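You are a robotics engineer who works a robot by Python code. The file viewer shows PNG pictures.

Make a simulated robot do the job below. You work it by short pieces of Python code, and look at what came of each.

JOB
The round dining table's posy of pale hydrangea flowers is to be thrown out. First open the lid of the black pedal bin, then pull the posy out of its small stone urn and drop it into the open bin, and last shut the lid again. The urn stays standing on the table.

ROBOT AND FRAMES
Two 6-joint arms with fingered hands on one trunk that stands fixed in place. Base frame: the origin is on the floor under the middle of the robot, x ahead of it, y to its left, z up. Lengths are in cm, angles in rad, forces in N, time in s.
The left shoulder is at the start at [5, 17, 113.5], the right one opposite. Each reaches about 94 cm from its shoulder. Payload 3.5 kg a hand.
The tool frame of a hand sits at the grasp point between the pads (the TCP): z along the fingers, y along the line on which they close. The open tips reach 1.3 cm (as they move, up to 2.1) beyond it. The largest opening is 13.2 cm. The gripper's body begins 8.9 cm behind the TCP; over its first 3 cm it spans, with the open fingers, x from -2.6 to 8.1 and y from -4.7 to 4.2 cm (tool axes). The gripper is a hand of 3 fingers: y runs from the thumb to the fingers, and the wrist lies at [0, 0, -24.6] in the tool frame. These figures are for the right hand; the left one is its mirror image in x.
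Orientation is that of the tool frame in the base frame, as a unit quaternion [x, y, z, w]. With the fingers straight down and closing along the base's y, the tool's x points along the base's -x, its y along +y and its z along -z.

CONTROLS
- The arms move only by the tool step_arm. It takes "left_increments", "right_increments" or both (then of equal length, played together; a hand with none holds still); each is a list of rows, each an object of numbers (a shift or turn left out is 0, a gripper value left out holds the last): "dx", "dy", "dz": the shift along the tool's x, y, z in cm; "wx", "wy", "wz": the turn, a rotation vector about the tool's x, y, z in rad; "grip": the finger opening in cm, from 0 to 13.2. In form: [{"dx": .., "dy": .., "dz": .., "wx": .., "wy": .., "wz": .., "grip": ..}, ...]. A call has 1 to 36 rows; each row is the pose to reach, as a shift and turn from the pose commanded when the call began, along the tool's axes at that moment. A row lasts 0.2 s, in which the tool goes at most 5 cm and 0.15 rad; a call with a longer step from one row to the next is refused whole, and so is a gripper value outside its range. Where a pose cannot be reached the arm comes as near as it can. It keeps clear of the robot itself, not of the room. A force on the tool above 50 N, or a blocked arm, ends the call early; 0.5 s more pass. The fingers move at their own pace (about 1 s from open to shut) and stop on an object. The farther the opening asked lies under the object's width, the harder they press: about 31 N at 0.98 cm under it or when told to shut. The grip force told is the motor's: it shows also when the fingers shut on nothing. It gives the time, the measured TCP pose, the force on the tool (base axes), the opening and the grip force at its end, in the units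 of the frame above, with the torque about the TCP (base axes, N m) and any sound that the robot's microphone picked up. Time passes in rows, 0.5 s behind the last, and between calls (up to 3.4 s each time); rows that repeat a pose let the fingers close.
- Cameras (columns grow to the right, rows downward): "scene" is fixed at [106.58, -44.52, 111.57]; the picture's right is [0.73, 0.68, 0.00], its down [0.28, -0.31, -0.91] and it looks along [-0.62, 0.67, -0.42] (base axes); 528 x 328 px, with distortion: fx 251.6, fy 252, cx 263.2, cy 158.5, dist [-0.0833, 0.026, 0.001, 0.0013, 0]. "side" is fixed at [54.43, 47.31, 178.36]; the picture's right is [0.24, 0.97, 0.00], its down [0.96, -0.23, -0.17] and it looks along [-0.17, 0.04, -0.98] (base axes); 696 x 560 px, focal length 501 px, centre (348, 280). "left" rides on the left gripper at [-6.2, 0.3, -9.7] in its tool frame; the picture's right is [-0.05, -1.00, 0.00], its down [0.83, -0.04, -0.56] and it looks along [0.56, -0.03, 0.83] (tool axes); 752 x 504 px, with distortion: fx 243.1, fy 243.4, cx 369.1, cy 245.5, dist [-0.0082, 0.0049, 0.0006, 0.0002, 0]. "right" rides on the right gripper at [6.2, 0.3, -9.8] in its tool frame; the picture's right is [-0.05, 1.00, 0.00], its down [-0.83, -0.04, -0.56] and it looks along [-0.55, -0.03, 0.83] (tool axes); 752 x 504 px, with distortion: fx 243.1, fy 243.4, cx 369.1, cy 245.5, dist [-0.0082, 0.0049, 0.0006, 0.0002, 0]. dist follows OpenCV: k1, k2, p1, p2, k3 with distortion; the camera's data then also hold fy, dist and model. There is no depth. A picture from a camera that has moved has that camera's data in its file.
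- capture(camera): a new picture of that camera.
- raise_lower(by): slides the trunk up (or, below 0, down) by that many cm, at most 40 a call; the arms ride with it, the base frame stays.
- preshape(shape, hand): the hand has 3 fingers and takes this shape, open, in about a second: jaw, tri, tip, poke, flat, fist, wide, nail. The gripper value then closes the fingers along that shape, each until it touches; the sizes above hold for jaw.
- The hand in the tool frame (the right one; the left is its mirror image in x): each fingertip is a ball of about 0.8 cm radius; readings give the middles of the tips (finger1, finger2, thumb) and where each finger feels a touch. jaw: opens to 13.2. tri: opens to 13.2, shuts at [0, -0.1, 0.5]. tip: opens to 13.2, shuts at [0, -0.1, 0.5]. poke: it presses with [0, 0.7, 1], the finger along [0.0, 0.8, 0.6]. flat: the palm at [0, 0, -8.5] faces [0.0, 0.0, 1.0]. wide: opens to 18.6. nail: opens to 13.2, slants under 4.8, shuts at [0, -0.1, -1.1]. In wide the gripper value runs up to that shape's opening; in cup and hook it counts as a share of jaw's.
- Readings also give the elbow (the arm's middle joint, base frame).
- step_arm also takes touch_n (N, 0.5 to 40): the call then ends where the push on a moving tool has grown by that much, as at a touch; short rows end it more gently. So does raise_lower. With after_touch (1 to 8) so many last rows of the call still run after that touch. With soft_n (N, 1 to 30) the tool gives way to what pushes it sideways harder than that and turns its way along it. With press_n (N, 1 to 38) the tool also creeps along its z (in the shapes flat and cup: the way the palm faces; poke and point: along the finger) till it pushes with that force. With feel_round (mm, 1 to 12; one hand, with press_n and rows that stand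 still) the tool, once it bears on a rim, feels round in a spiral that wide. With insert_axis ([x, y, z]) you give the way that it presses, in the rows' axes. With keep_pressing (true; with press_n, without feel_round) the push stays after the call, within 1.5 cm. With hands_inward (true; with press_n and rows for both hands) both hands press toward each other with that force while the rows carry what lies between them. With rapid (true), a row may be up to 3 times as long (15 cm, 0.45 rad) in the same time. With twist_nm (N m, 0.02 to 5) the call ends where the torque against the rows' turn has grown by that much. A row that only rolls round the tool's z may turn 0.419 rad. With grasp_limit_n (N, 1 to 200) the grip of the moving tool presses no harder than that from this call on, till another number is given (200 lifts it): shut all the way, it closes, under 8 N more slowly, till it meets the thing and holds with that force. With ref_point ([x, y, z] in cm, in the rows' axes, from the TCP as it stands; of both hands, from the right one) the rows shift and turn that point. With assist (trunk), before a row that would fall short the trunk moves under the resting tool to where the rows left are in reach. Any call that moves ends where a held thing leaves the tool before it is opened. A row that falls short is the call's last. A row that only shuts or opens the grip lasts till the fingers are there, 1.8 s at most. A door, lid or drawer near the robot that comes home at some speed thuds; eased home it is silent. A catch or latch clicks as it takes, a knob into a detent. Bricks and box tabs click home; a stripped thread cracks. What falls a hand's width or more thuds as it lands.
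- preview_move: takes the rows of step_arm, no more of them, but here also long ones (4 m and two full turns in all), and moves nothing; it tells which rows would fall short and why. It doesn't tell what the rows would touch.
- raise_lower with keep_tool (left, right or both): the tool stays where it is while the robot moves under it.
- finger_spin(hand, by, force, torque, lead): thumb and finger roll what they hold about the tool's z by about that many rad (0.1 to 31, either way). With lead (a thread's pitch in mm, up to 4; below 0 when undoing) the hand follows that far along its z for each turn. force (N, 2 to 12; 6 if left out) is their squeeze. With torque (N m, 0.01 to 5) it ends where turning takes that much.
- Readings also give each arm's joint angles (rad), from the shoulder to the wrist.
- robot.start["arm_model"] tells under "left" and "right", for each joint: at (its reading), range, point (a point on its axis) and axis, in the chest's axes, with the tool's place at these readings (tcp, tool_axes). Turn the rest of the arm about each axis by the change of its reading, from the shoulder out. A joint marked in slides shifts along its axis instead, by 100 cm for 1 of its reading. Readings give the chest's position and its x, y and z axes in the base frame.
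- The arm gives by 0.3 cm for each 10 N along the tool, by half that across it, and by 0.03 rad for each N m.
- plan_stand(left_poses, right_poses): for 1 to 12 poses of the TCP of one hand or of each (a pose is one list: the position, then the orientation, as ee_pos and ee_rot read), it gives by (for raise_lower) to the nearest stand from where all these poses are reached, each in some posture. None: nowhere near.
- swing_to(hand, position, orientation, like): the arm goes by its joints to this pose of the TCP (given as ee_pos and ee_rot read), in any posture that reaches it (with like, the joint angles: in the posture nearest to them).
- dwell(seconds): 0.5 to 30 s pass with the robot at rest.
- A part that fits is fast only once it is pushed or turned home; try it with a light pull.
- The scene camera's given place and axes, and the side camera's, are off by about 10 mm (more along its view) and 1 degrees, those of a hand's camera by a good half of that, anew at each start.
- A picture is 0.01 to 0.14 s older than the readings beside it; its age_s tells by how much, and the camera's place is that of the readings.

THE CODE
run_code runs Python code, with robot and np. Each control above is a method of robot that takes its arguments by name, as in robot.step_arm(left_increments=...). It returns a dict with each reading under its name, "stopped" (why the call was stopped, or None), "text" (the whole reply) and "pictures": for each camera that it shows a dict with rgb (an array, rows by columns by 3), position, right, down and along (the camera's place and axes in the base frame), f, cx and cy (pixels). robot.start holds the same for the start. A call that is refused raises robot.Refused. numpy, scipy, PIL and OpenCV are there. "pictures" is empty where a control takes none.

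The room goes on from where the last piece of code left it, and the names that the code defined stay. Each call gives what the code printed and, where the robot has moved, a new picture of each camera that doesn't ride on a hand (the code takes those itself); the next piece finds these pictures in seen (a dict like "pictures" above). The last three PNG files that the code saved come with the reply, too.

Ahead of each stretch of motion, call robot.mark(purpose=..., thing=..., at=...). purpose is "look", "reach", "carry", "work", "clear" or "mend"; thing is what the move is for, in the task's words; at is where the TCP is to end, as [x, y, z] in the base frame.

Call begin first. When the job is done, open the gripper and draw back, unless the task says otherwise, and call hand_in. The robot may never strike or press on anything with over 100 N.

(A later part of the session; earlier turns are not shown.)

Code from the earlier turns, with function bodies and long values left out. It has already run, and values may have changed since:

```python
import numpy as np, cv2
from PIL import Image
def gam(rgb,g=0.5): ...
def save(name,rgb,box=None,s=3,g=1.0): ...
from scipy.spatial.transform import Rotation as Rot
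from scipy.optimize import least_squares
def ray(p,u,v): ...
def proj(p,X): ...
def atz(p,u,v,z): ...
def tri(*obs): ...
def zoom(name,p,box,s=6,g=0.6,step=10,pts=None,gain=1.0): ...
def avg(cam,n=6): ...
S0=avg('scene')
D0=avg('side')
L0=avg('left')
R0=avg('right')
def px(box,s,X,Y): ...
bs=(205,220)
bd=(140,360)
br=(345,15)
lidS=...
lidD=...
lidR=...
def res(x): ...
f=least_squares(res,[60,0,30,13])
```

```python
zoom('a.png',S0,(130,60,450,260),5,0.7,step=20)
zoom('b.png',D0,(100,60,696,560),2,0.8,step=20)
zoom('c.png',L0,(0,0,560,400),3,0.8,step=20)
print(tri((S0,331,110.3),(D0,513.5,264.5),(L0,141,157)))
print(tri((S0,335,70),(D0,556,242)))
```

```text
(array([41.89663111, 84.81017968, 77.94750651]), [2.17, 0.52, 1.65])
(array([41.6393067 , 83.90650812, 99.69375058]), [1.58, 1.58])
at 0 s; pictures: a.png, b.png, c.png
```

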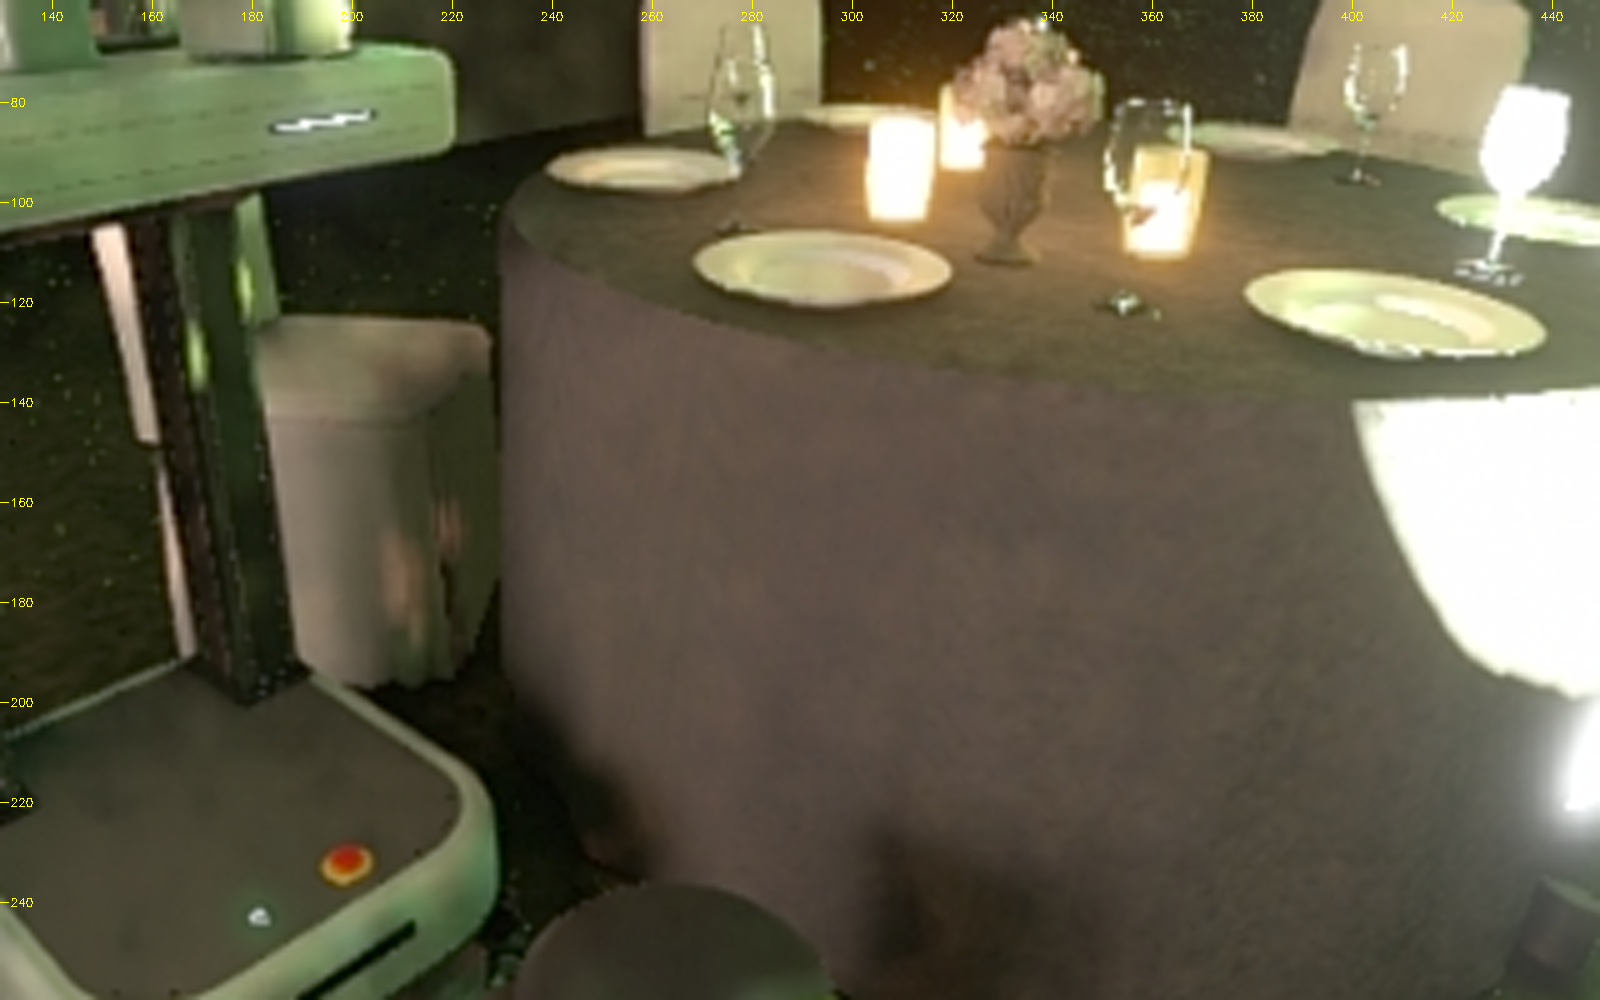

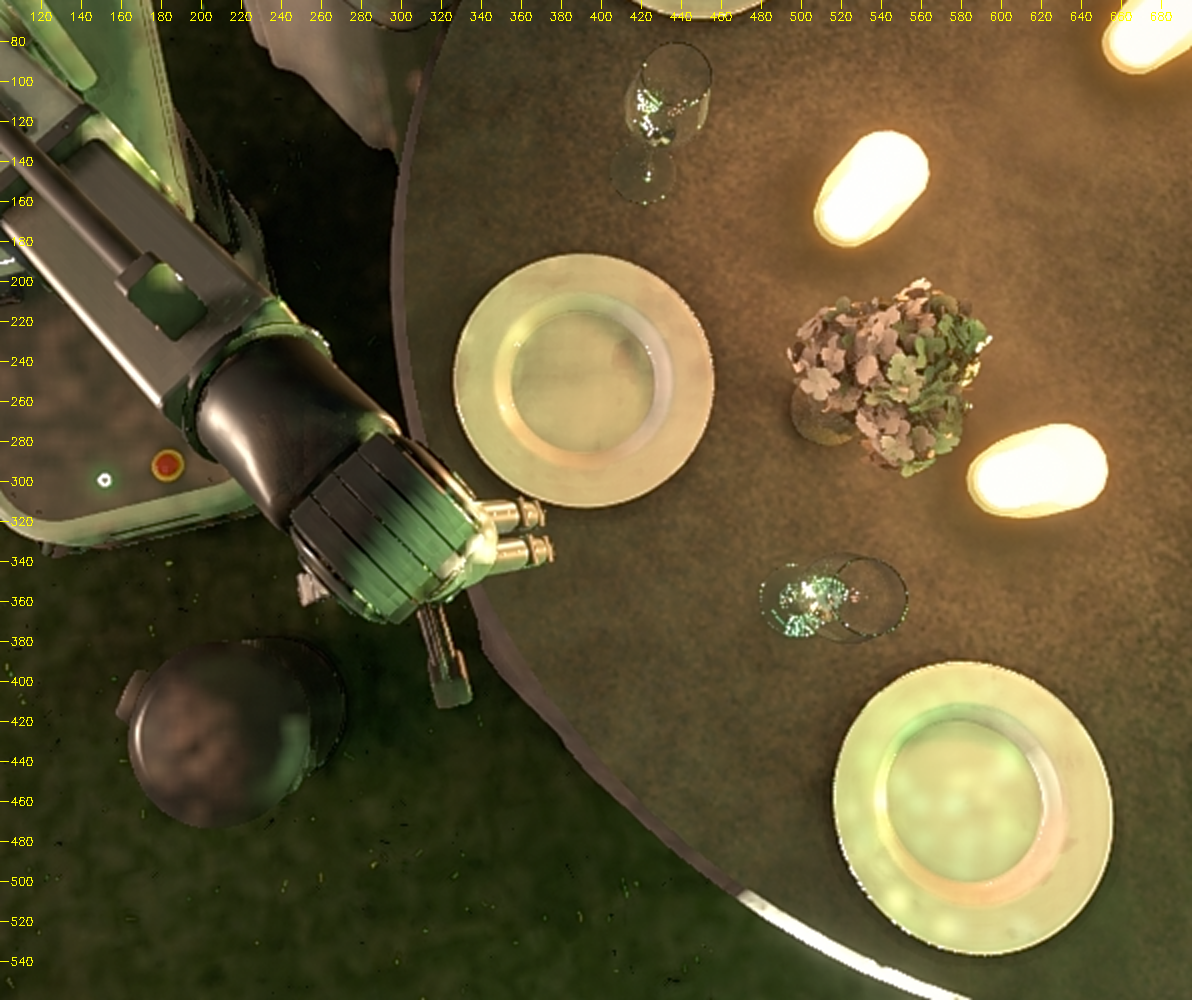

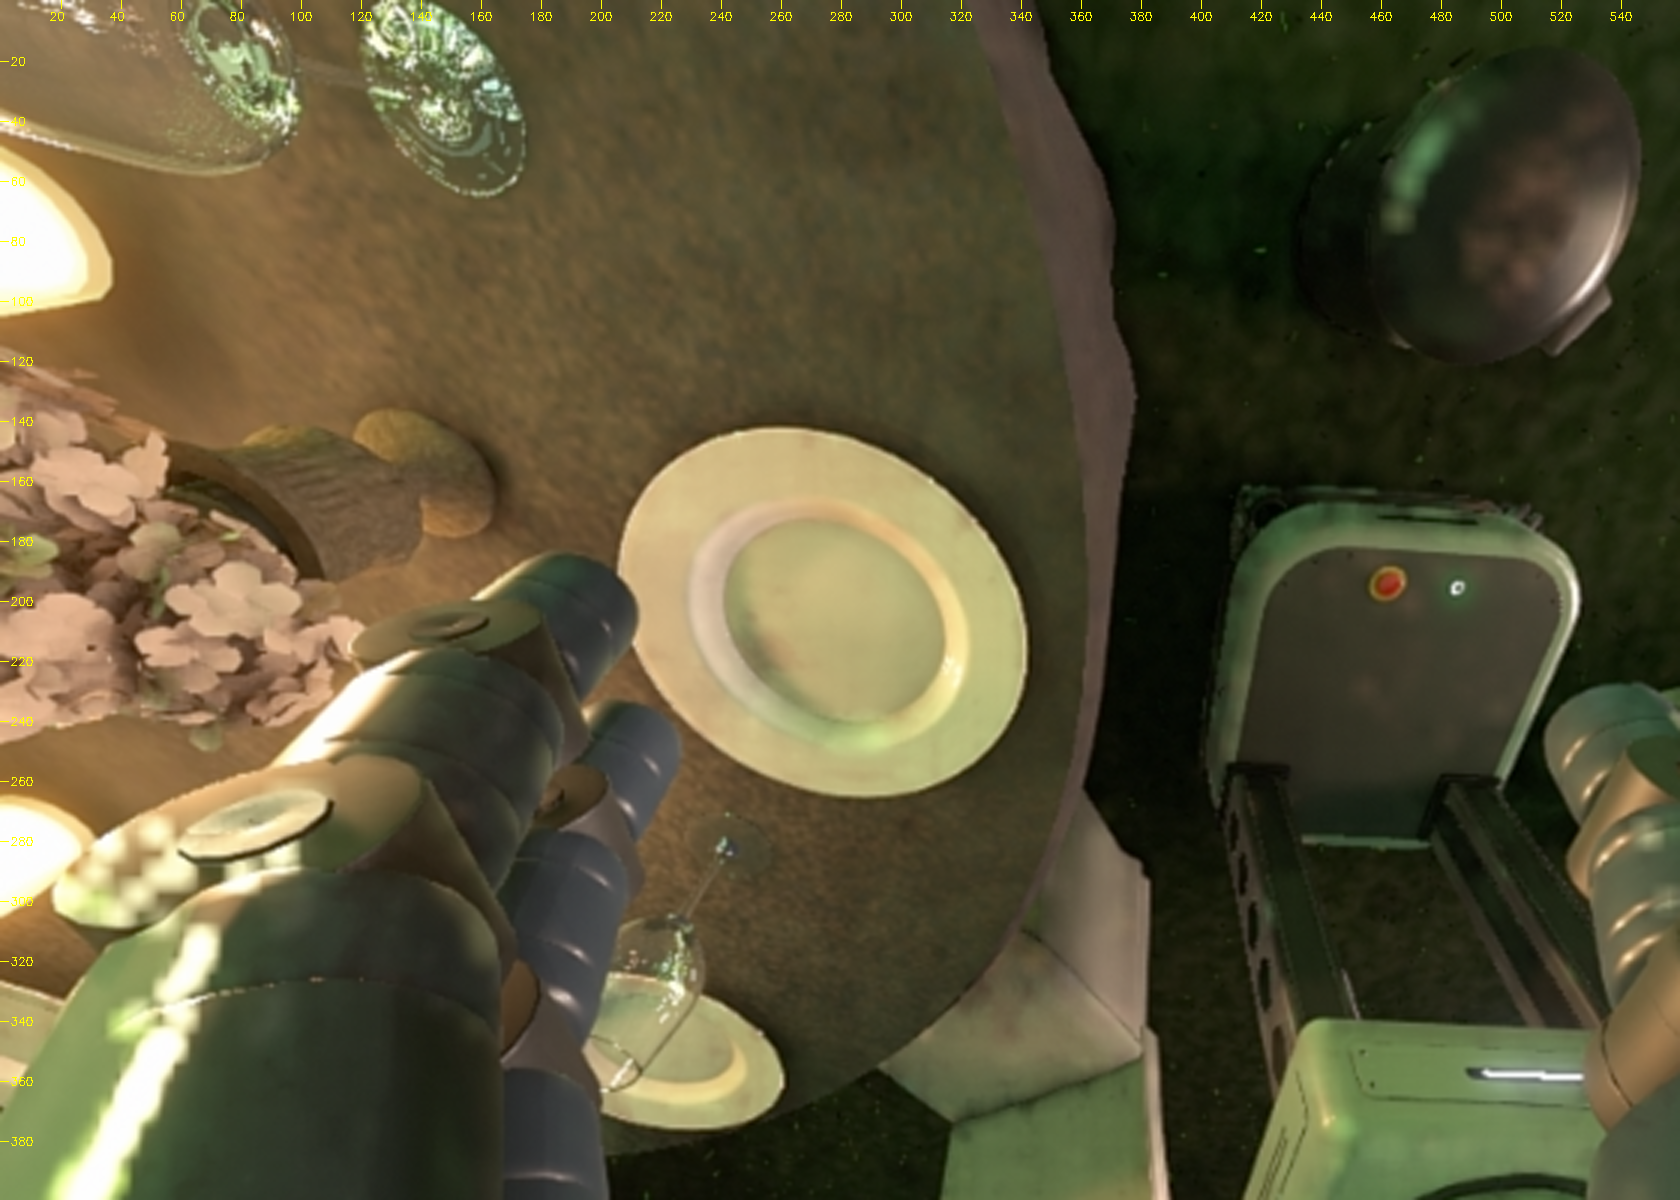

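```python
st=robot.start
def tips(st,h):
    R=Rot.from_quat(st[h+'_ee_rot']);return np.array(st[h+'_ee_pos'])+R.apply(st[h+'_fingertips'])
T=np.vstack([tips(st,'left'),tips(st,'right')])
print(T, proj(S0,T))
zoom('a.png',S0,(195,0,345,60),9,0.7,pts=T)
zoom('b.png',L0,(130,160,600,290),3,0.8,pts=T[:3])
zoom('c.png',R0,(170,160,600,290),3,0.8,pts=T[3:])
print(proj(L0,T[:3]),proj(R0,T[3:]))
```

```text
[[ 51.37216051  51.79108025 113.2697454 ]
 [ 48.97197983  51.76098992 113.31008495]
 [ 50.12159007  36.90079504 113.39496398]
 [ 65.47103732   1.63896268 112.02268207]
 [ 67.9509324    1.6590676  112.07760186]
 [ 66.73082512 -13.20082512 112.14488165]] [[325.96395959  41.01976859]
 [320.66215136  40.89670125]
 [301.89877777  39.8575725 ]
 [268.44581797  42.98508881]
 [276.91238449  42.6719832 ]
 [219.8515252   42.09849426]]
[[212.18544181 205.97001969]
 [226.74790962 250.00901379]
 [524.44949697 244.77064297]] [[531.33638959 202.56244951]
 [517.01928365 248.08512579]
 [222.05210693 241.5223695 ]]
at 0 s; pictures: a.png, b.png, c.png
```

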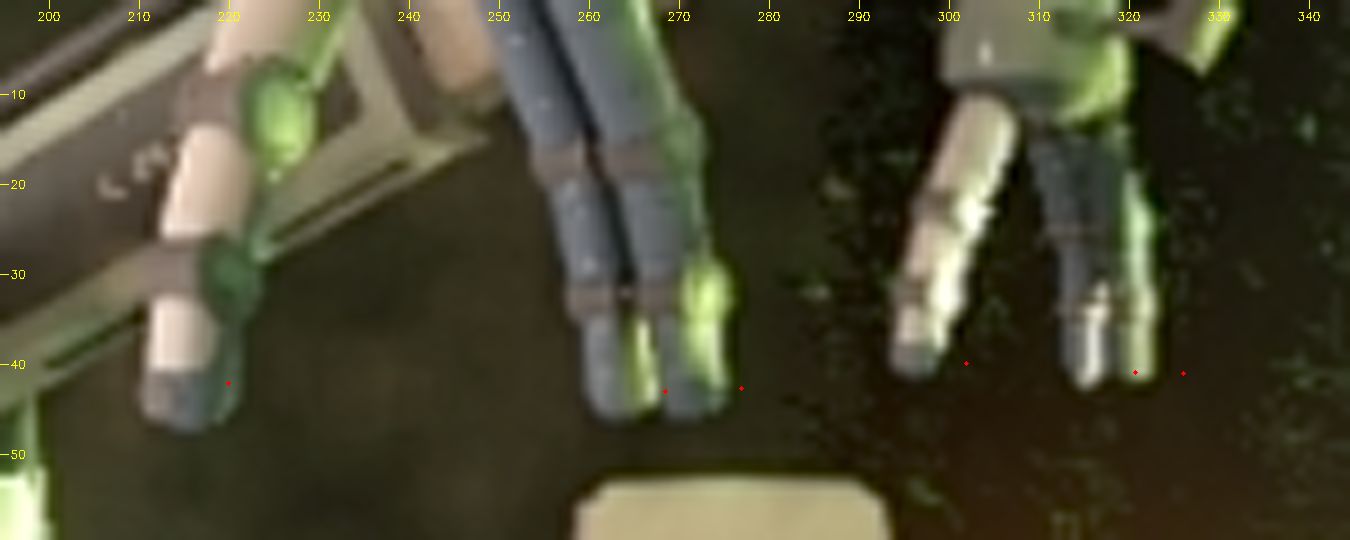

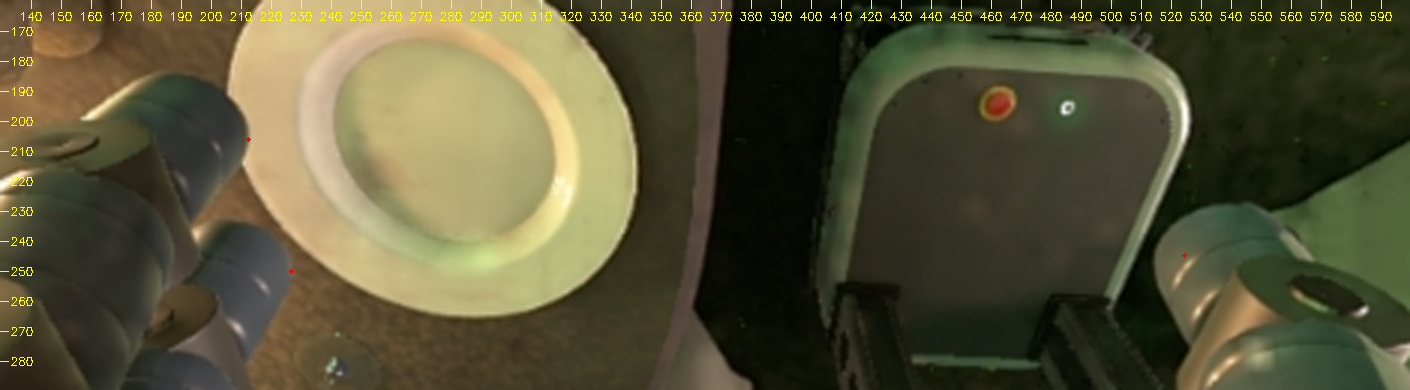

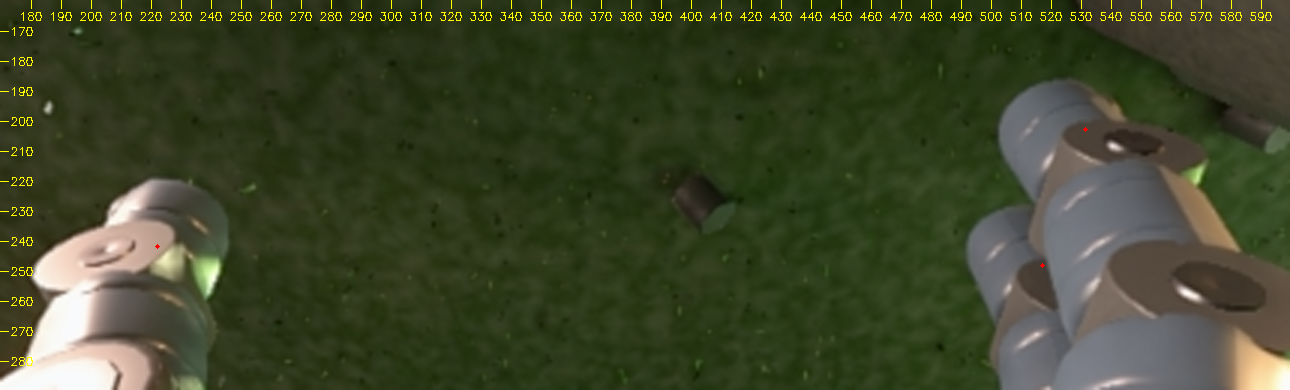

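```python
def corr(p,c):
    # c: 3 shift (camera axes), 3 rot (camera axes)
    A=np.stack([p['right'],p['down'],p['along']],1).astype(float)
    U,_,Vt=np.linalg.svd(A);A=U@Vt
    q=dict(p);q['position']=np.array(p['position'])+A@c[:3]
    B=A@Rot.from_rotvec(c[3:]).as_matrix()
    q['right'],q['down'],q['along']=B[:,0],B[:,1],B[:,2];return q
bl=(420,5)
lidL=[px(bl,8,*q) for q in [(600,125),(760,82),(920,140),(1005,290),(1012,450),(960,635),(700,900),(550,935),(410,890),(305,730),(292,580)]]
def z2(box,s,L): return [px(box,s,*q) for q in L]
pl1S=z2((130,60),5,[(694,263),(740,238),(820,230),(900,242),(952,271),(905,298),(820,306),(735,292)])
pl1D=z2((100,60),2,[(454,385),(492,292),(585,253),(678,293),(714,382),(676,470),(585,507),(490,472)])
pl1L=z2((0,0),3,[(619,570),(668,465),(780,427),(920,477),(1010,580),(1027,650),(980,755),(865,797),(730,750)])
pl2S=z2((130,60),5,[(1244,290),(1320,269),(1420,279),(1510,307),(1546,336),(1470,356),(1370,350),(1280,322)])
pl2D=z2((100,60),2,[(834,795),(868,702),(960,661),(1065,705),(1113,820),(1075,918),(980,955),(875,905)])
pl3S=z2((130,60),5,[(546,168),(590,151),(640,147),(700,151),(690,189),(630,191),(575,184)])
pl3L=z2((0,0),3,[(785,1080),(760,1115),(700,1129),(630,1117),(760,1025),(705,990)])
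points={'green':{'S':(181.3,242.6),'D':(152,299.4),'L':(485.3,195.3)},
'red':{'S':(199,232.5),'D':(183.5,292.2),'L':(462.1,194)},
'urn':{'S':(331,110.8),'D':(513.5,264.7),'L':(141.5,156.5)},
'g1':{'S':(354.5,120.5),'D':(498,359.3),'L':(147,29)},
'g2':{'S':(276.5,105.3),'D':(421,144.7),'L':(243,281.5)},
'tabfar':{'S':px(bs,9,203,340),'D':px(bd,7,195,246),'R':px(br,8,297,185),'L':px(bl,8,785,914)},
'tabnear':{'S':px(bs,9,200,470),'D':px(bd,7,122,400),'R':px(br,8,188,385),'L':px(bl,8,942,768)},
'pedfar':{'S':px(bs,9,172,780),'R':px(br,8,228,226)},
'pednear':{'S':px(bs,9,185,955),'R':px(br,8,132,412)}}
circ={'lid':{'S':lidS,'D':lidD,'R':lidR,'L':lidL},'p1':{'S':pl1S,'D':pl1D,'L':pl1L},'p2':{'S':pl2S,'D':pl2D},'p3':{'S':pl3S,'L':pl3L}}
cams={'S':S0,'D':D0,'L':L0,'R':R0}
known=[('S',T[0],(320.6,39.6),.7),('S',T[1],(315.2,40),.7),('S',T[2],(296.3,39),.7),('S',T[3],(263.6,42.3),.7),('S',T[4],(271.8,42.3),.7),('S',T[5],(215.5,42.6),.9),
('L',T[0],(190,204),4),('L',T[1],(208,251),4),('L',T[2],(537,248),4),('R',T[3],(525,205),4),('R',T[4],(511,247),4),('R',T[5],(225,240),4)]
x0=[0]*24
for n,o in points.items(): x0+=list(tri(*[(cams[c],*uv) for c,uv in o.items()])[0])
x0+=[60.7,7.1,38.7,12.1, 77,13, 37,60,90,90,-10,80]
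def unpack(x):
    C={c:corr(cams[c],x[6*i:6*i+6]) for i,c in enumerate('SDLR')}
    Pn={n:x[24+3*i:27+3*i] for i,n in enumerate(points)}
    k=24+3*len(points);y=x[k:]
    Ci={'lid':y[:4],'p1':np.r_[y[6:8],y[4:6]],'p2':np.r_[y[8:10],y[4:6]],'p3':np.r_[y[10:12],y[4:6]]}
    return C,Pn,Ci
th=np.linspace(0,2*np.pi,361)
def circ_res(p,c,L):
    Q=proj(p,np.stack([c[0]+c[3]*np.cos(th),c[1]+c[3]*np.sin(th),0*th+c[2]],1))
    out=[];m=Q.mean(0)
    for uv in L:
        i=np.argmin(((Q[:-1]-uv)**2).sum(1));t=Q[i+1]-Q[i-1 if i else -2];t/=np.linalg.norm(t);n=np.array([t[1],-t[0]])
        if n@(Q[i]-m)<0:n=-n
        out.append(n@(uv-Q[i]))
    return out
def res(x):
    C,Pn,Ci=unpack(x);r=[]
    for i,c in enumerate('SDLR'):
        k=1 if c in 'SD' else .6
        r+=list(x[6*i:6*i+6]/(k*np.array([.7,.7,1.4,.012,.012,.012])))
    for n,o in points.items():
        for c,uv in o.items(): r+=list((proj(C[c],Pn[n])[0]-uv)/.7)
    for n,o in circ.items():
        for c,L in o.items(): r+=list(np.array(circ_res(C[c],Ci[n],L))/(1.2 if n=='lid' else .7))
    for c,X,uv,s in known: r+=list((proj(C[c],X)[0]-uv)/s)
    r+=[(Pn['g1'][2]-Pn['g2'][2])/.2,(Pn['g1'][2]-Pn['urn'][2])/.4,(Pn['tabfar'][2]-Pn['tabnear'][2])/.1,(Pn['pedfar'][2]-Pn['pednear'][2])/.1]
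    return np.array(r)
f=least_squares(res,np.array(x0,float),loss='soft_l1',x_scale='jac',max_nfev=60)
C,Pn,Ci=unpack(f.x)
np.set_printoptions(precision=2,suppress=True,linewidth=150)
CAL={n:f.x[6*i:6*i+6].copy() for i,n in enumerate(['scene','side','left','right'])}
for n in CAL: print(n,CAL[n][:3],np.degrees(CAL[n][3:]))
print(Pn,Ci,np.sqrt(np.mean(f.fun**2)),np.abs(f.fun).max())
cov=np.linalg.inv(f.jac.T@f.jac);print(np.sqrt(np.diag(cov))[24:])
```

```text
scene [-0.21 -0.58 -0.68] [-0.81  1.24  0.22]
side [ 0.49 -0.06  0.04] [-0.04  0.17 -0.11]
left [ 0.19 -0.07  1.09] [ 0.16  0.04 -0.62]
right [ 0.09  0.05 -0.37] [ 0.15 -0.11 -0.13]
{'green': array([20.84, -4.68, 27.51]), 'red': array([20.91,  5.01, 27.47]), 'urn': array([42.2 , 86.76, 75.82]), 'g1': array([60.57, 77.84, 75.74]), 'g2': array([11.81, 74.88, 75.73]), 'tabfar': array([49.94, -1.76, 36.85]), 'tabnear': array([55.1 , -5.77, 36.83]), 'pedfar': array([47.34, -3.69,  5.97]), 'pednear': array([54.16, -8.81,  5.96])} {'lid': array([61.  ,  7.77, 36.64, 12.41]), 'p1': array([33.15, 62.57, 77.83, 13.41]), 'p2': array([82.71, 88.23, 77.83, 13.41]), 'p3': array([-16.23,  87.87,  77.83,  13.41])} 0.6306496326151176 3.0260003736745067
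[0.47 0.44 0.9  0.46 0.4  0.9  0.33 0.51 0.47 0.26 0.43 0.44 0.53 0.41 0.46 0.31 0.33 0.73 0.31 0.34 0.73 0.48 0.48 1.18 0.46 0.49 1.18 0.29 0.29
 0.71 0.1  0.37 0.12 0.3  0.28 0.29 0.54 0.94 0.57]
at 0 s; pictures: none, as the robot has not moved
```

```python
S,D,L,Rr=C['S'],C['D'],C['L'],C['R']
# table edge
E=[atz(D,*px((100,60),2,*q),75.8) for q in [(404,280),(412,160),(440,20),(415,400),(490,610),(600,750),(745,890),(970,997)]]
E+= [atz(L,*px((0,0),3,*q),75.8) for q in [(975,10),(1060,330),(1088,600),(1068,800),(1000,950),(880,1068)]]
E=np.array(E);g=least_squares(lambda x:np.hypot(*(E[:,:2]-x[:2]).T)-x[2],[33,123,80]);print('table',g.x,g.fun)
print('platform front-left top',tri((S,219,70),(L,436,341)))
print('platform front-left bot',tri((S,219,89),(D,196,168)))
print('chair pts',[atz(D,u,v,46) for u,v in [(296,75),(235,45),(205,5)]],[atz(D,u,v,2) for u,v in [(296,135),(235,92)]])
print('chair L',[atz(L,u,v,46) for u,v in [(381,351),(340,311)]],[atz(L,u,v,92) for u,v in [(392,490),(305,490)]])
zoom('a.png',L,(280,240,560,504),4,0.7,step=20)
# urn + posy heights along the urn's axis
ax=Pn['urn']
pts=[[ax[0],ax[1],z] for z in range(76,104,2)]
print(proj(S,pts).T)
zoom('b.png',S,(305,55,365,120),14,0.7,pts=pts,step=5)
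ring=[[ax[0]+r*np.cos(t),ax[1]+r*np.sin(t),93] for r in (4,8) for t in np.arange(0,6.28,.262)]
zoom('c.png',D,(470,180,620,320),7,0.7,pts=pts+ring)
for n,q in {'candle1':[(S,309.5,102.3),(D,523,167)],'candle2':[(S,360.5,109.5),(D,600,301)],'candle1top':[(S,310,83.3),(D,544,145)],'candle2top':[(S,364,89.5),(D,630,295)],'g1top':[(S,360.5,80.5),(D,534,358)]}.items(): print(n,tri(*q))
```

```text
table [ 32.68 123.37  78.33] [-0.37 -0.48  0.63  0.01  0.38 -0.51  0.29 -0.14  0.23  0.   -0.1   0.22  0.06 -0.21]
platform front-left top (array([17.3 , 29.45, 98.12]), [3.04, 3.04])
platform front-left bot (array([13.28, 29.69, 91.84]), [0.06, 0.06])
chair pts [array([-29.73,  53.32,  46.  ]), array([-43.25,  38.13,  46.  ]), array([-58.17,  32.11,  46.  ])] [array([-33.66,  49.74,   2.  ]), array([-56.28,  30.96,   2.  ])]
chair L [array([-60.72,  31.82,  46.  ]), array([-31.37,  53.27,  46.  ])] [array([-93.91,  25.57,  92.  ]), array([-97.54,  64.5 ,  92.  ])]
[[330.93 331.32 331.72 332.12 332.52 332.93 333.33 333.74 334.15 334.57 334.98 335.4  335.82 336.25]
 [110.43 107.   103.54 100.04  96.5   92.92  89.31  85.66  81.98  78.25  74.49  70.68  66.84  62.96]]
candle1 (array([22.36, 94.99, 76.2 ]), [0.25, 0.25])
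candle2 (array([ 53.76, 101.82,  75.91]), [0.01, 0.01])
candle1top (array([22.46, 94.47, 88.21]), [0.19, 0.19])
candle2top (array([ 54.1 , 101.29,  87.73]), [0.0, 0.0])
g1top (array([60.22, 77.89, 95.65]), [0.06, 0.06])
at 0 s; pictures: a.png, b.png, c.png
```

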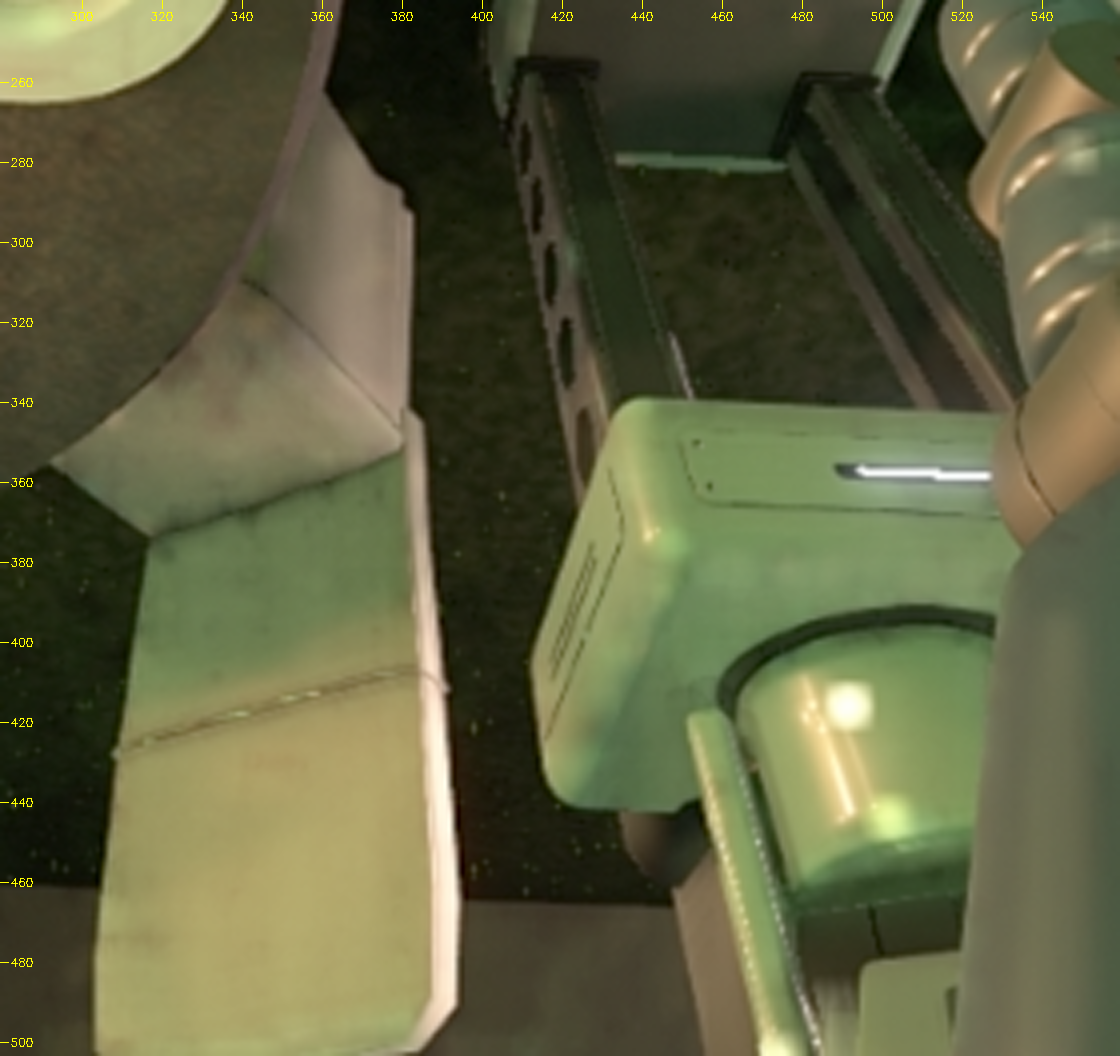

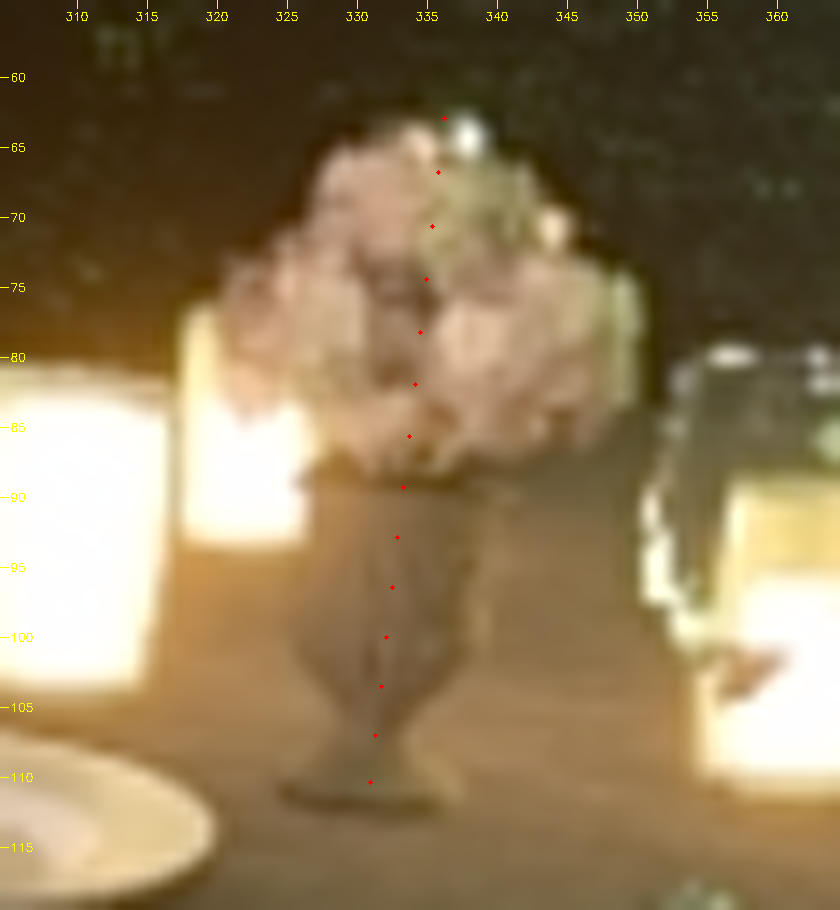

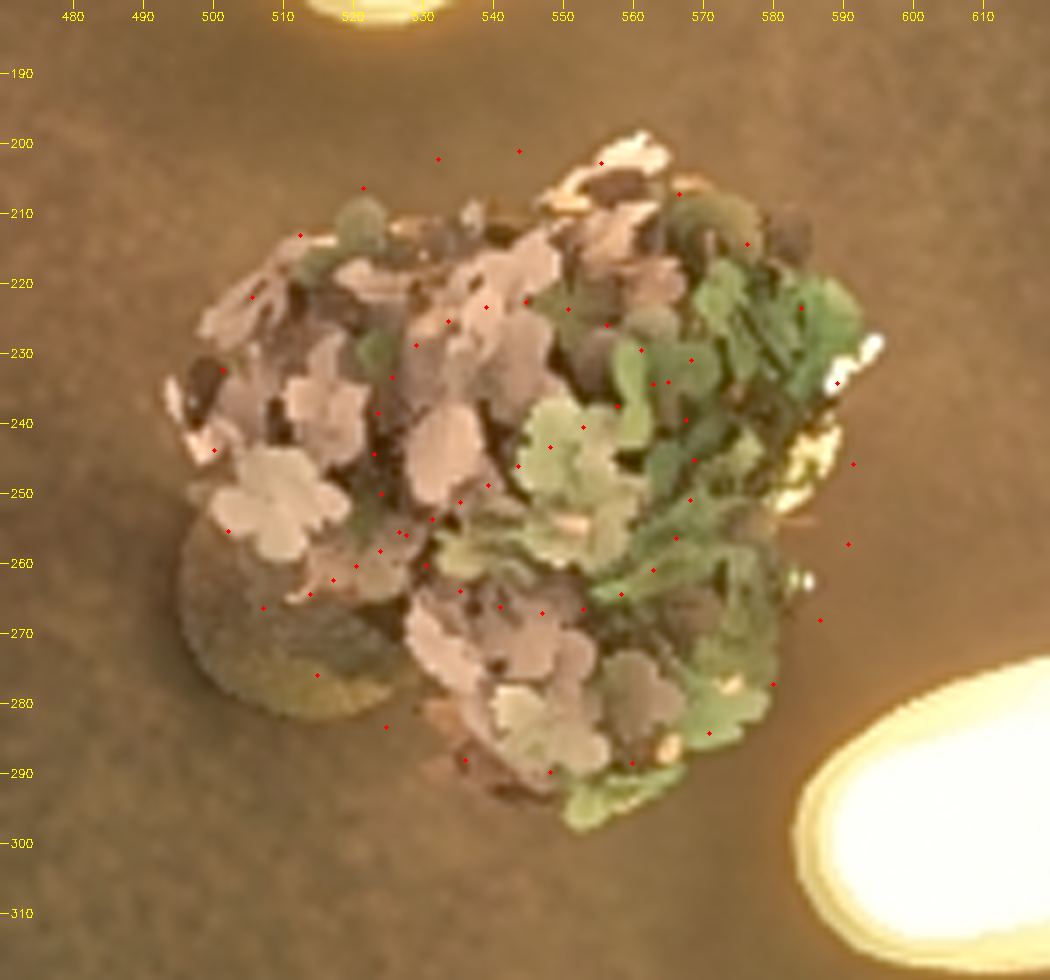

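```python
def cap(cam,n=4): return corr(avg(cam,n),CAL[cam])
u=np.array([np.cos(np.radians(-126.8)),np.sin(np.radians(-126.8)),0]);hh=np.array([-u[1],u[0],0]);Z=np.array([0,0,1.])
c0=np.array([61.0,7.7,36.6])
pts=[c0-12.9*u+s*hh-0.5*Z for s in (-4,-2,0,2,4)]
D=cap('side',12);L=cap('left',12)
zoom('a.png',D,(230,415,280,470),16,0.5,gain=2.0,step=5,pts=pts)
zoom('b.png',L,(445,15,500,70),16,0.5,gain=2.0,step=5,pts=pts)
AM=st['arm_model']
def fk(h,q,H):
    m=AM[h];R=np.eye(3);t=np.zeros(3);W=None
    for i in range(7):
        a=np.array(m['axis'][i]);p=np.array(m['point'][i]);d=q[i]-m['at'][i]
        if np.linalg.norm(a)<.5: continue
        a=a/np.linalg.norm(a)
        if m['slides'][i]: Ri=np.eye(3);ti=a*100*d
        else: Ri=Rot.from_rotvec(a*d).as_matrix();ti=p-Ri@p
        t=t+R@ti;R=R@Ri
    return R@np.array(m['tcp'])+t+np.array([.12,.08,H]), R@Rot.from_matrix(np.array(m['tool_axes']).T).as_matrix()
def ik(h,p,R,H,q0):
    idx=[0,1,3,4,5,6]
    def r(x):
        q=np.zeros(7);q[idx]=x;a,B=fk(h,q,H)
        return np.r_[a-p,30*Rot.from_matrix(B@R.T).as_rotvec()]
    s=least_squares(r,np.array(q0)[idx],x_scale=[1,1,.3,1,1,1]);q=np.zeros(7);q[idx]=s.x
    rg=np.array(AM[h]['range']);mg=np.minimum(q-rg[:,0],rg[:,1]-q)[idx]*[1,1,10,1,1,1]
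    return q,mg.min()
def handR(pitch,psi=0):
    z=-u*np.cos(pitch)-Z*np.sin(pitch);y=-u*np.sin(pitch)+Z*np.cos(pitch)
    return np.stack([np.cross(y,z),y,z],1)@Rot.from_rotvec([0,psi,0]).as_matrix()
hinge=c0-12.9*u-0.5*Z
for H in (84,87):
  q=np.array(st['left_joint angles'])
  for a,p in [(110,88),(100,88),(90,83),(70,70),(50,52),(30,34),(0,6)]:
    a_=np.radians(a);P=hinge+26.5*(u*np.cos(a_)+Z*np.sin(a_))
    q,m=ik('left',P,handR(np.radians(p)),H,q);print(H,a,P,q,round(m,2))
```

```text
84 110 [74.16 25.29 61.  ] [ 0.11  1.59  0.    0.27 -0.03 -1.57  0.82] 0.1
84 100 [71.48 21.71 62.2 ] [ 0.06  1.61  0.    0.24 -0.03 -1.59  0.87] 0.39
84 90 [68.73 18.03 62.6 ] [-0.02  1.62  0.    0.2  -0.1  -1.55  0.95] 0.46
84 70 [63.3  10.77 61.  ] [-0.24  1.57  0.    0.13 -0.32 -1.44  1.19] 0.57
84 50 [58.52  4.39 56.4 ] [-0.51  1.41  0.    0.09 -0.67 -1.36  1.57] 0.64
84 30 [54.98 -0.35 49.35] [-0.73  1.18  0.    0.13 -0.99 -1.42  1.95] 0.51
84 0 [52.85 -3.19 36.1 ] [-0.88  0.85  0.    0.27 -1.34 -1.68  2.32] 0.11
87 110 [74.16 25.29 61.  ] [ 0.11  1.55  0.    0.27 -0.03 -1.53  0.82] 0.1
87 100 [71.48 21.71 62.2 ] [ 0.06  1.57  0.    0.24 -0.03 -1.54  0.87] 0.39
87 90 [68.73 18.03 62.6 ] [-0.02  1.57  0.    0.2  -0.1  -1.5   0.95] 0.51
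87 70 [63.3  10.77 61.  ] [-0.24  1.52  0.    0.13 -0.33 -1.39  1.21] 0.62
87 50 [58.52  4.39 56.4 ] [-0.51  1.35  0.    0.1  -0.68 -1.32  1.6 ] 0.69
87 30 [54.98 -0.35 49.35] [-0.73  1.13  0.    0.14 -0.99 -1.4   1.99] 0.47
87 0 [52.85 -3.19 36.1 ] [-0.88  0.82  0.    0.29 -1.33 -1.67  2.35] -0.09
at 0 s; pictures: a.png, b.png
```

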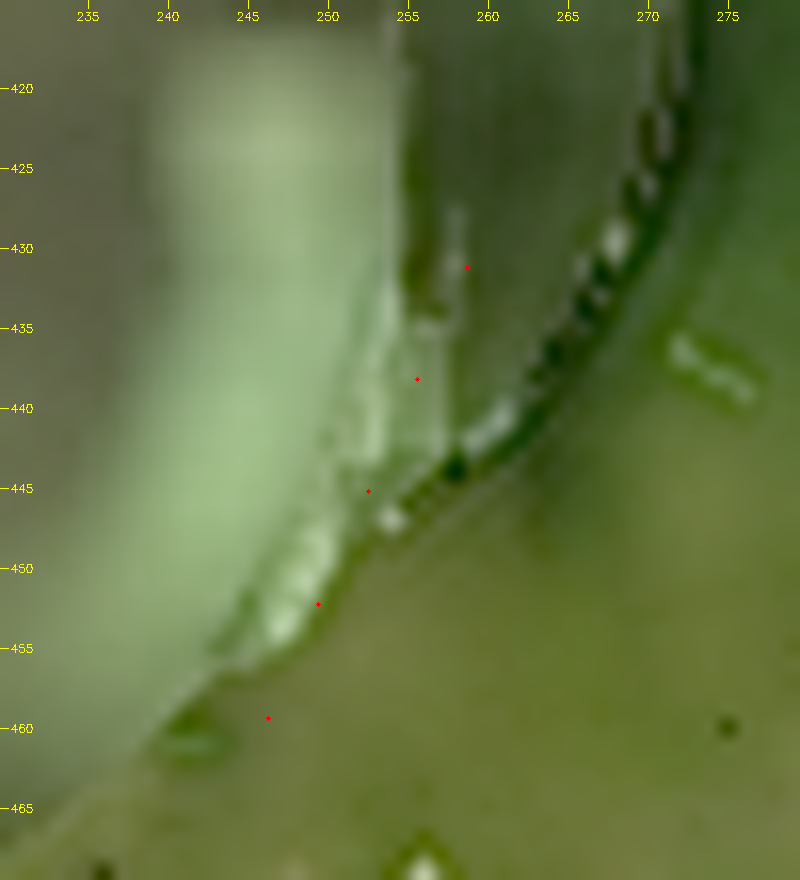

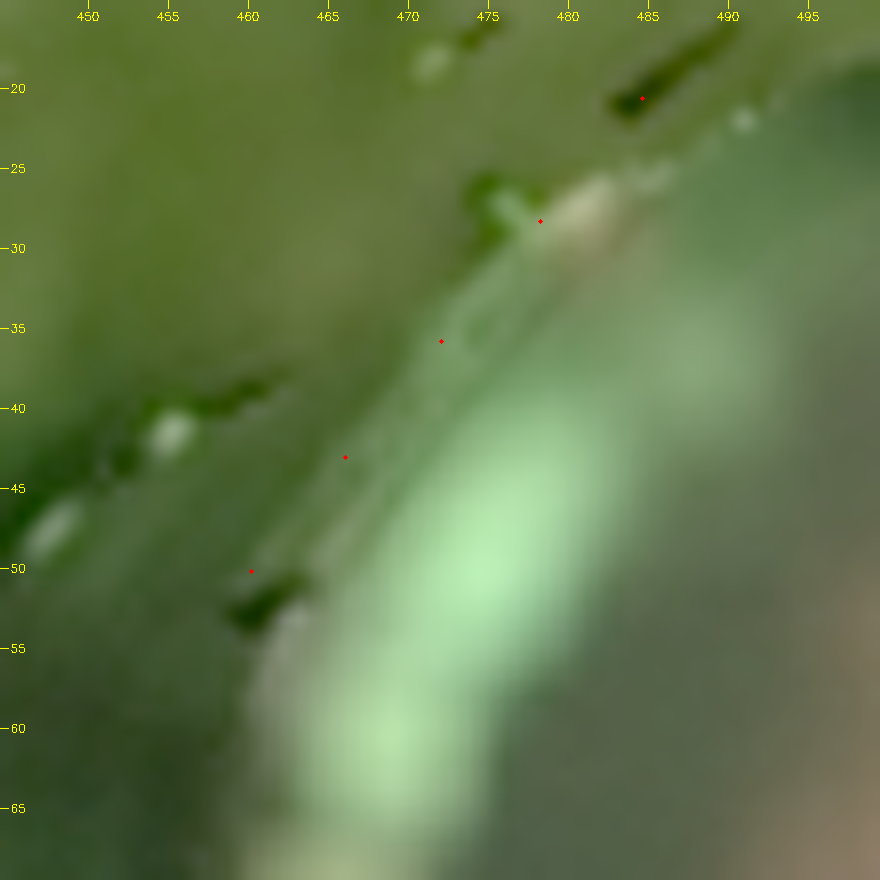

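```python
from scipy.spatial.transform import Slerp
cur=dict(st)
def pose(h,s=None):
    s=s or cur
    return np.array(s[h+'_ee_pos'],float),Rot.from_quat(s[h+'_ee_rot']).as_matrix()
def mkrows(base,poses,grips=None):
    p0,R0_=base;rows=[]
    for i,(p,R) in enumerate(poses):
        d=R0_.T@(p-p0);w=Rot.from_matrix(R0_.T@R).as_rotvec()
        r=dict(dx=d[0],dy=d[1],dz=d[2],wx=w[0],wy=w[1],wz=w[2])
        if grips is not None and grips[i] is not None: r['grip']=grips[i]
        rows.append({k:round(float(v),4) for k,v in r.items()})
    return rows
def steps(base,poses):
    a=[base]+list(poses)
    return (max(np.linalg.norm(a[i+1][0]-a[i][0]) for i in range(len(poses))),max(Rot.from_matrix(a[i][1].T@a[i+1][1]).magnitude() for i in range(len(poses))))
def ease(n,a=0.2):
    t=(np.arange(n)+.5)/n;v=np.minimum(1,np.minimum(t,1-t)/a);v=np.sin(v*np.pi/2);s=np.cumsum(v);return s/s[-1]
def show(r):
    global cur
    cur={**cur,**{k:v for k,v in r.items() if k!='pictures'}};print(r['text'])
def lerp(A,B,s):
    return A[0]+(B[0]-A[0])*s, A[1]@Rot.from_rotvec(Rot.from_matrix(A[1].T@B[1]).as_rotvec()*s).as_matrix()
def bez(Ps,s):
    Ps=[np.array(p,float) for p in Ps]
    while len(Ps)>1: Ps=[a+(b-a)*s for a,b in zip(Ps[:-1],Ps[1:])]
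    return Ps[0]
def check(h,poses,H,q=None,pr=True):
    q=np.array(cur[h+'_joint angles']) if q is None else q;out=[]
    for p,R in poses:
        q,m=ik(h,p,R,H,q);out.append(q)
        if pr: print(p,'wrist',p-24.6*R[:,2],q,round(m,2))
    return out
H0=113.29;DROP=33
hinge=c0-12.3*u;hinge[2]=36.2
edge=c0+14.35*u;edge[2]=36.55
pre=(edge+6*u+0.6*Z,handR(np.radians(6)))
A=pose('left');B=(pre[0]+DROP*Z,pre[1])
n=22;s=ease(n)
Lp=[(bez([A[0],[66,20,98],B[0]],t),lerp(A,B,t)[1]) for t in s]
Ar=pose('right');sh=np.array([5.1,-17,0])
sr=np.r_[ease(13),np.ones(n-13)]
Rp=[(sh+Rot.from_rotvec([0,0,-.62*t]).apply(Ar[0]-sh),Rot.from_rotvec([0,0,-.62*t]).as_matrix()@Ar[1]) for t in sr]
print(steps(A,Lp),steps(Ar,Rp),Rp[-1][0])
check('left',Lp,H0)
def seg(a,b): return np.linspace(a,b,15)
for (p,R),(p2,R2) in zip(Lp,Rp):
    w=p-24.6*R[:,2];w2=p2-24.6*R2[:,2]
    X=np.vstack([seg(np.array([5,17,H0]),w),seg(w,p)]);Y=np.vstack([seg(np.array([5,-17,H0]),w2),seg(w2,p2)])
    print(round(np.min(np.linalg.norm(X[:,None]-Y[None],axis=2)),1),end=' ')
rowsL=mkrows(A,Lp,list(13.2-(13.2-4.0)*s));rowsR=mkrows(Ar,Rp)
print(robot.preview_move(left_increments=rowsL,right_increments=rowsR)['text'])
```

```text
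(np.float64(4.250890155836932), 0.0835522372992414) (np.float64(3.4781346799393065), 0.0555270746573064) [ 61.79 -43.66 112.55]
[ 50.43  43.94 113.5 ] wrist [ 50.22  43.56 138.1 ] [ 0.53  2.01  0.    0.16 -0.01 -2.    1.03] 0.01
[ 51.25  42.61 112.63] wrist [ 50.72  41.3  137.19] [ 0.49  2.    0.    0.15 -0.04 -1.96  1.05] 0.05
[ 52.4   40.57 111.27] wrist [ 51.36  37.85 135.69] [ 0.42  1.99  0.    0.13 -0.09 -1.9   1.07] 0.11
[ 53.66  38.07 109.55] wrist [ 51.95  33.66 133.69] [ 0.34  1.96  0.    0.12 -0.15 -1.83  1.11] 0.18
[ 54.8   35.41 107.67] wrist [ 52.35  29.26 131.37] [ 0.25  1.92  0.    0.1  -0.22 -1.76  1.16] 0.25
[ 55.75  32.73 105.73] wrist [ 52.54  24.9  128.83] [ 0.16  1.88  0.    0.09 -0.3  -1.69  1.22] 0.32
[ 56.52  30.02 103.72] wrist [ 52.51  20.59 126.08] [ 0.08  1.83  0.    0.07 -0.38 -1.62  1.28] 0.39
[ 57.11  27.29 101.64] wrist [ 52.27  16.34 123.13] [-0.01  1.78  0.    0.06 -0.46 -1.56  1.36] 0.44
[57.5  24.53 99.49] wrist [ 51.82  12.16 119.97] [-0.1   1.71  0.    0.05 -0.55 -1.51  1.44] 0.5
[57.71 21.75 97.27] wrist [ 51.18   8.05 116.63] [-0.19  1.64  0.    0.05 -0.64 -1.47  1.53] 0.5
[57.73 18.95 94.99] wrist [ 50.34   4.04 113.1 ] [-0.28  1.57  0.    0.05 -0.73 -1.45  1.63] 0.51
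[57.57 16.13 92.64] wrist [ 49.32   0.12 109.4 ] [-0.37  1.49  0.    0.05 -0.82 -1.43  1.73] 0.55
[57.22 13.28 90.22] wrist [ 48.12  -3.69 105.53] [-0.45  1.41  0.    0.06 -0.91 -1.44  1.83] 0.57
[56.69 10.4  87.73] wrist [ 46.74  -7.39 101.5 ] [-0.53  1.33  0.    0.08 -0.99 -1.45  1.92] 0.55
[55.96  7.5  85.17] wrist [ 45.2  -10.98  97.33] [-0.61  1.25  0.    0.09 -1.05 -1.49  2.  ] 0.52
[55.05  4.58 82.55] wrist [ 43.49 -14.44  93.02] [-0.69  1.18  0.    0.12 -1.11 -1.53  2.08] 0.48
[53.96  1.64 79.86] wrist [ 41.63 -17.77  88.6 ] [-0.76  1.11  0.    0.14 -1.16 -1.58  2.14] 0.43
[52.68 -1.33 77.1 ] wrist [ 39.62 -20.98  84.06] [-0.83  1.05  0.    0.17 -1.2  -1.63  2.19] 0.37
[51.29 -4.17 74.41] wrist [ 37.57 -23.9   79.66] [-0.9   1.    0.    0.2  -1.23 -1.69  2.23] 0.31
[50.02 -6.51 72.17] wrist [ 35.79 -26.21  76.  ] [-0.95  0.96  0.    0.23 -1.25 -1.74  2.26] 0.26
[49.13 -8.06 70.67] wrist [ 34.58 -27.68  73.57] [-0.99  0.93  0.    0.25 -1.26 -1.78  2.27] 0.23
[48.81 -8.59 70.15] wrist [ 34.15 -28.18  72.72] [-1.    0.92  0.    0.25 -1.26 -1.79  2.27] 0.22
33.6 33.8 34.0 34.0 34.0 34.0 34.0 34.0 33.8 33.4 32.7 31.8 30.8 29.7 28.5 27.6 26.7 26.1 25.6 25.4 25.3 25.2 every row is in reach
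left fingertips at the last pose, as now bent (base frame): [[50.5, -8.3, 77.5], [48.6, -6.9, 77.5], [48.5, -8.9, 62.7]]
right fingertips at the last pose, as now bent (base frame): [[65.1, -37.0, 112.1], [67.0, -38.4, 112.1], [57.4, -49.8, 112.2]]
at 0 s; pictures: scene, side
```

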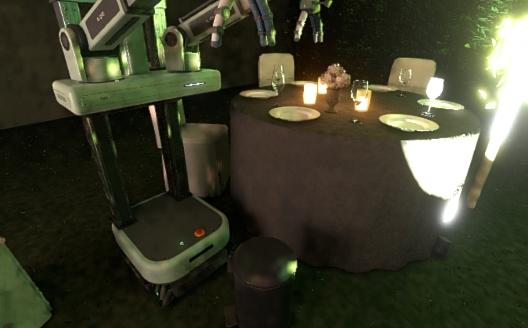

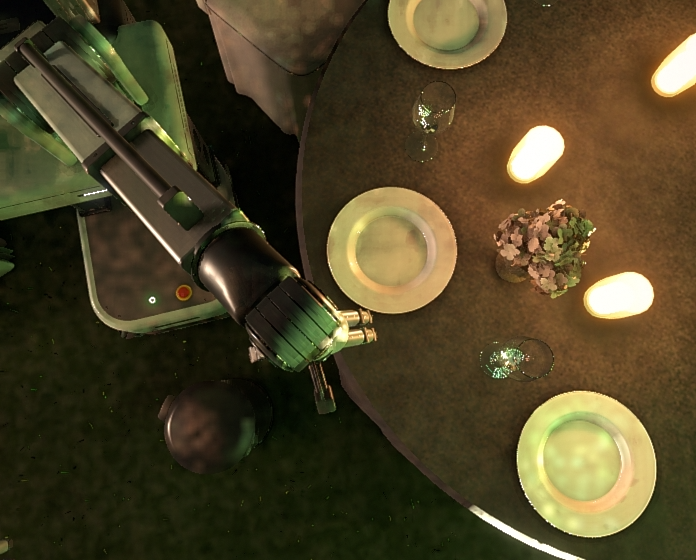

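```python
robot.mark(purpose='reach',thing='lid of the black pedal bin',at=[float(x) for x in pre[0]])
r=robot.step_arm(left_increments=rowsL,right_increments=rowsR);show(r)
L1=cap('left');s1=dict(cur)
tabpts=[edge+3.27*hh,edge-3.27*hh,edge]
zoom('a.png',L1,(0,0,752,504),2,0.6,step=50,pts=tabpts)
```

```text
t: 6.0
left_ee_pos: [48.65, -8.76, 70.22]
left_ee_rot: [0.234, 0.704, 0.636, 0.21]
left_ft_force: [0.0, 0.7, 0.6]
left_torque: [-0.02, 0.0, -0.03]
left_gripper_width: 3.97
left_grip_force: 0.0
left_shape: jaw
left_fingertips: [[-1.21, 2.81, 0.47], [1.2, 2.83, 0.47], [-0.02, -2.85, 0.47]]
left_joint angles: [-0.998, 0.922, 0.0, 0.255, -1.267, -1.789, 2.269]
left_elbow: [30.07, -21.85, 78.78]
right_ee_pos: [61.88, -43.7, 112.64]
right_ee_rot: [0.306, 0.952, 0.0, 0.002]
right_ft_force: [0.7, -0.3, -0.8]
right_torque: [-0.03, -0.02, 0.0]
right_gripper_width: 13.21
right_grip_force: 0.1
right_shape: jaw
right_fingertips: [[1.26, 7.4, 0.51], [-1.22, 7.42, 0.46], [0.0, -7.44, 0.42]]
right_joint angles: [0.438, 1.934, 0.0, 0.251, 0.0, -1.93, -1.388]
right_elbow: [53.55, -39.44, 133.97]
left joints allow a turn about the tool's z of: [5.236, -0.698]
right joints allow a turn about the tool's z of: [4.363, -1.571]
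trunk travel left (down, up): [-62.0, 9.0]
chest position: [0.08, -0.18, 113.39]
chest axes: [[1.0, 0.0, 0.0], [0.0, 1.0, 0.0008], [0.0, -0.0008, 1.0]]
at 6 s; pictures: scene, side, a.png
```

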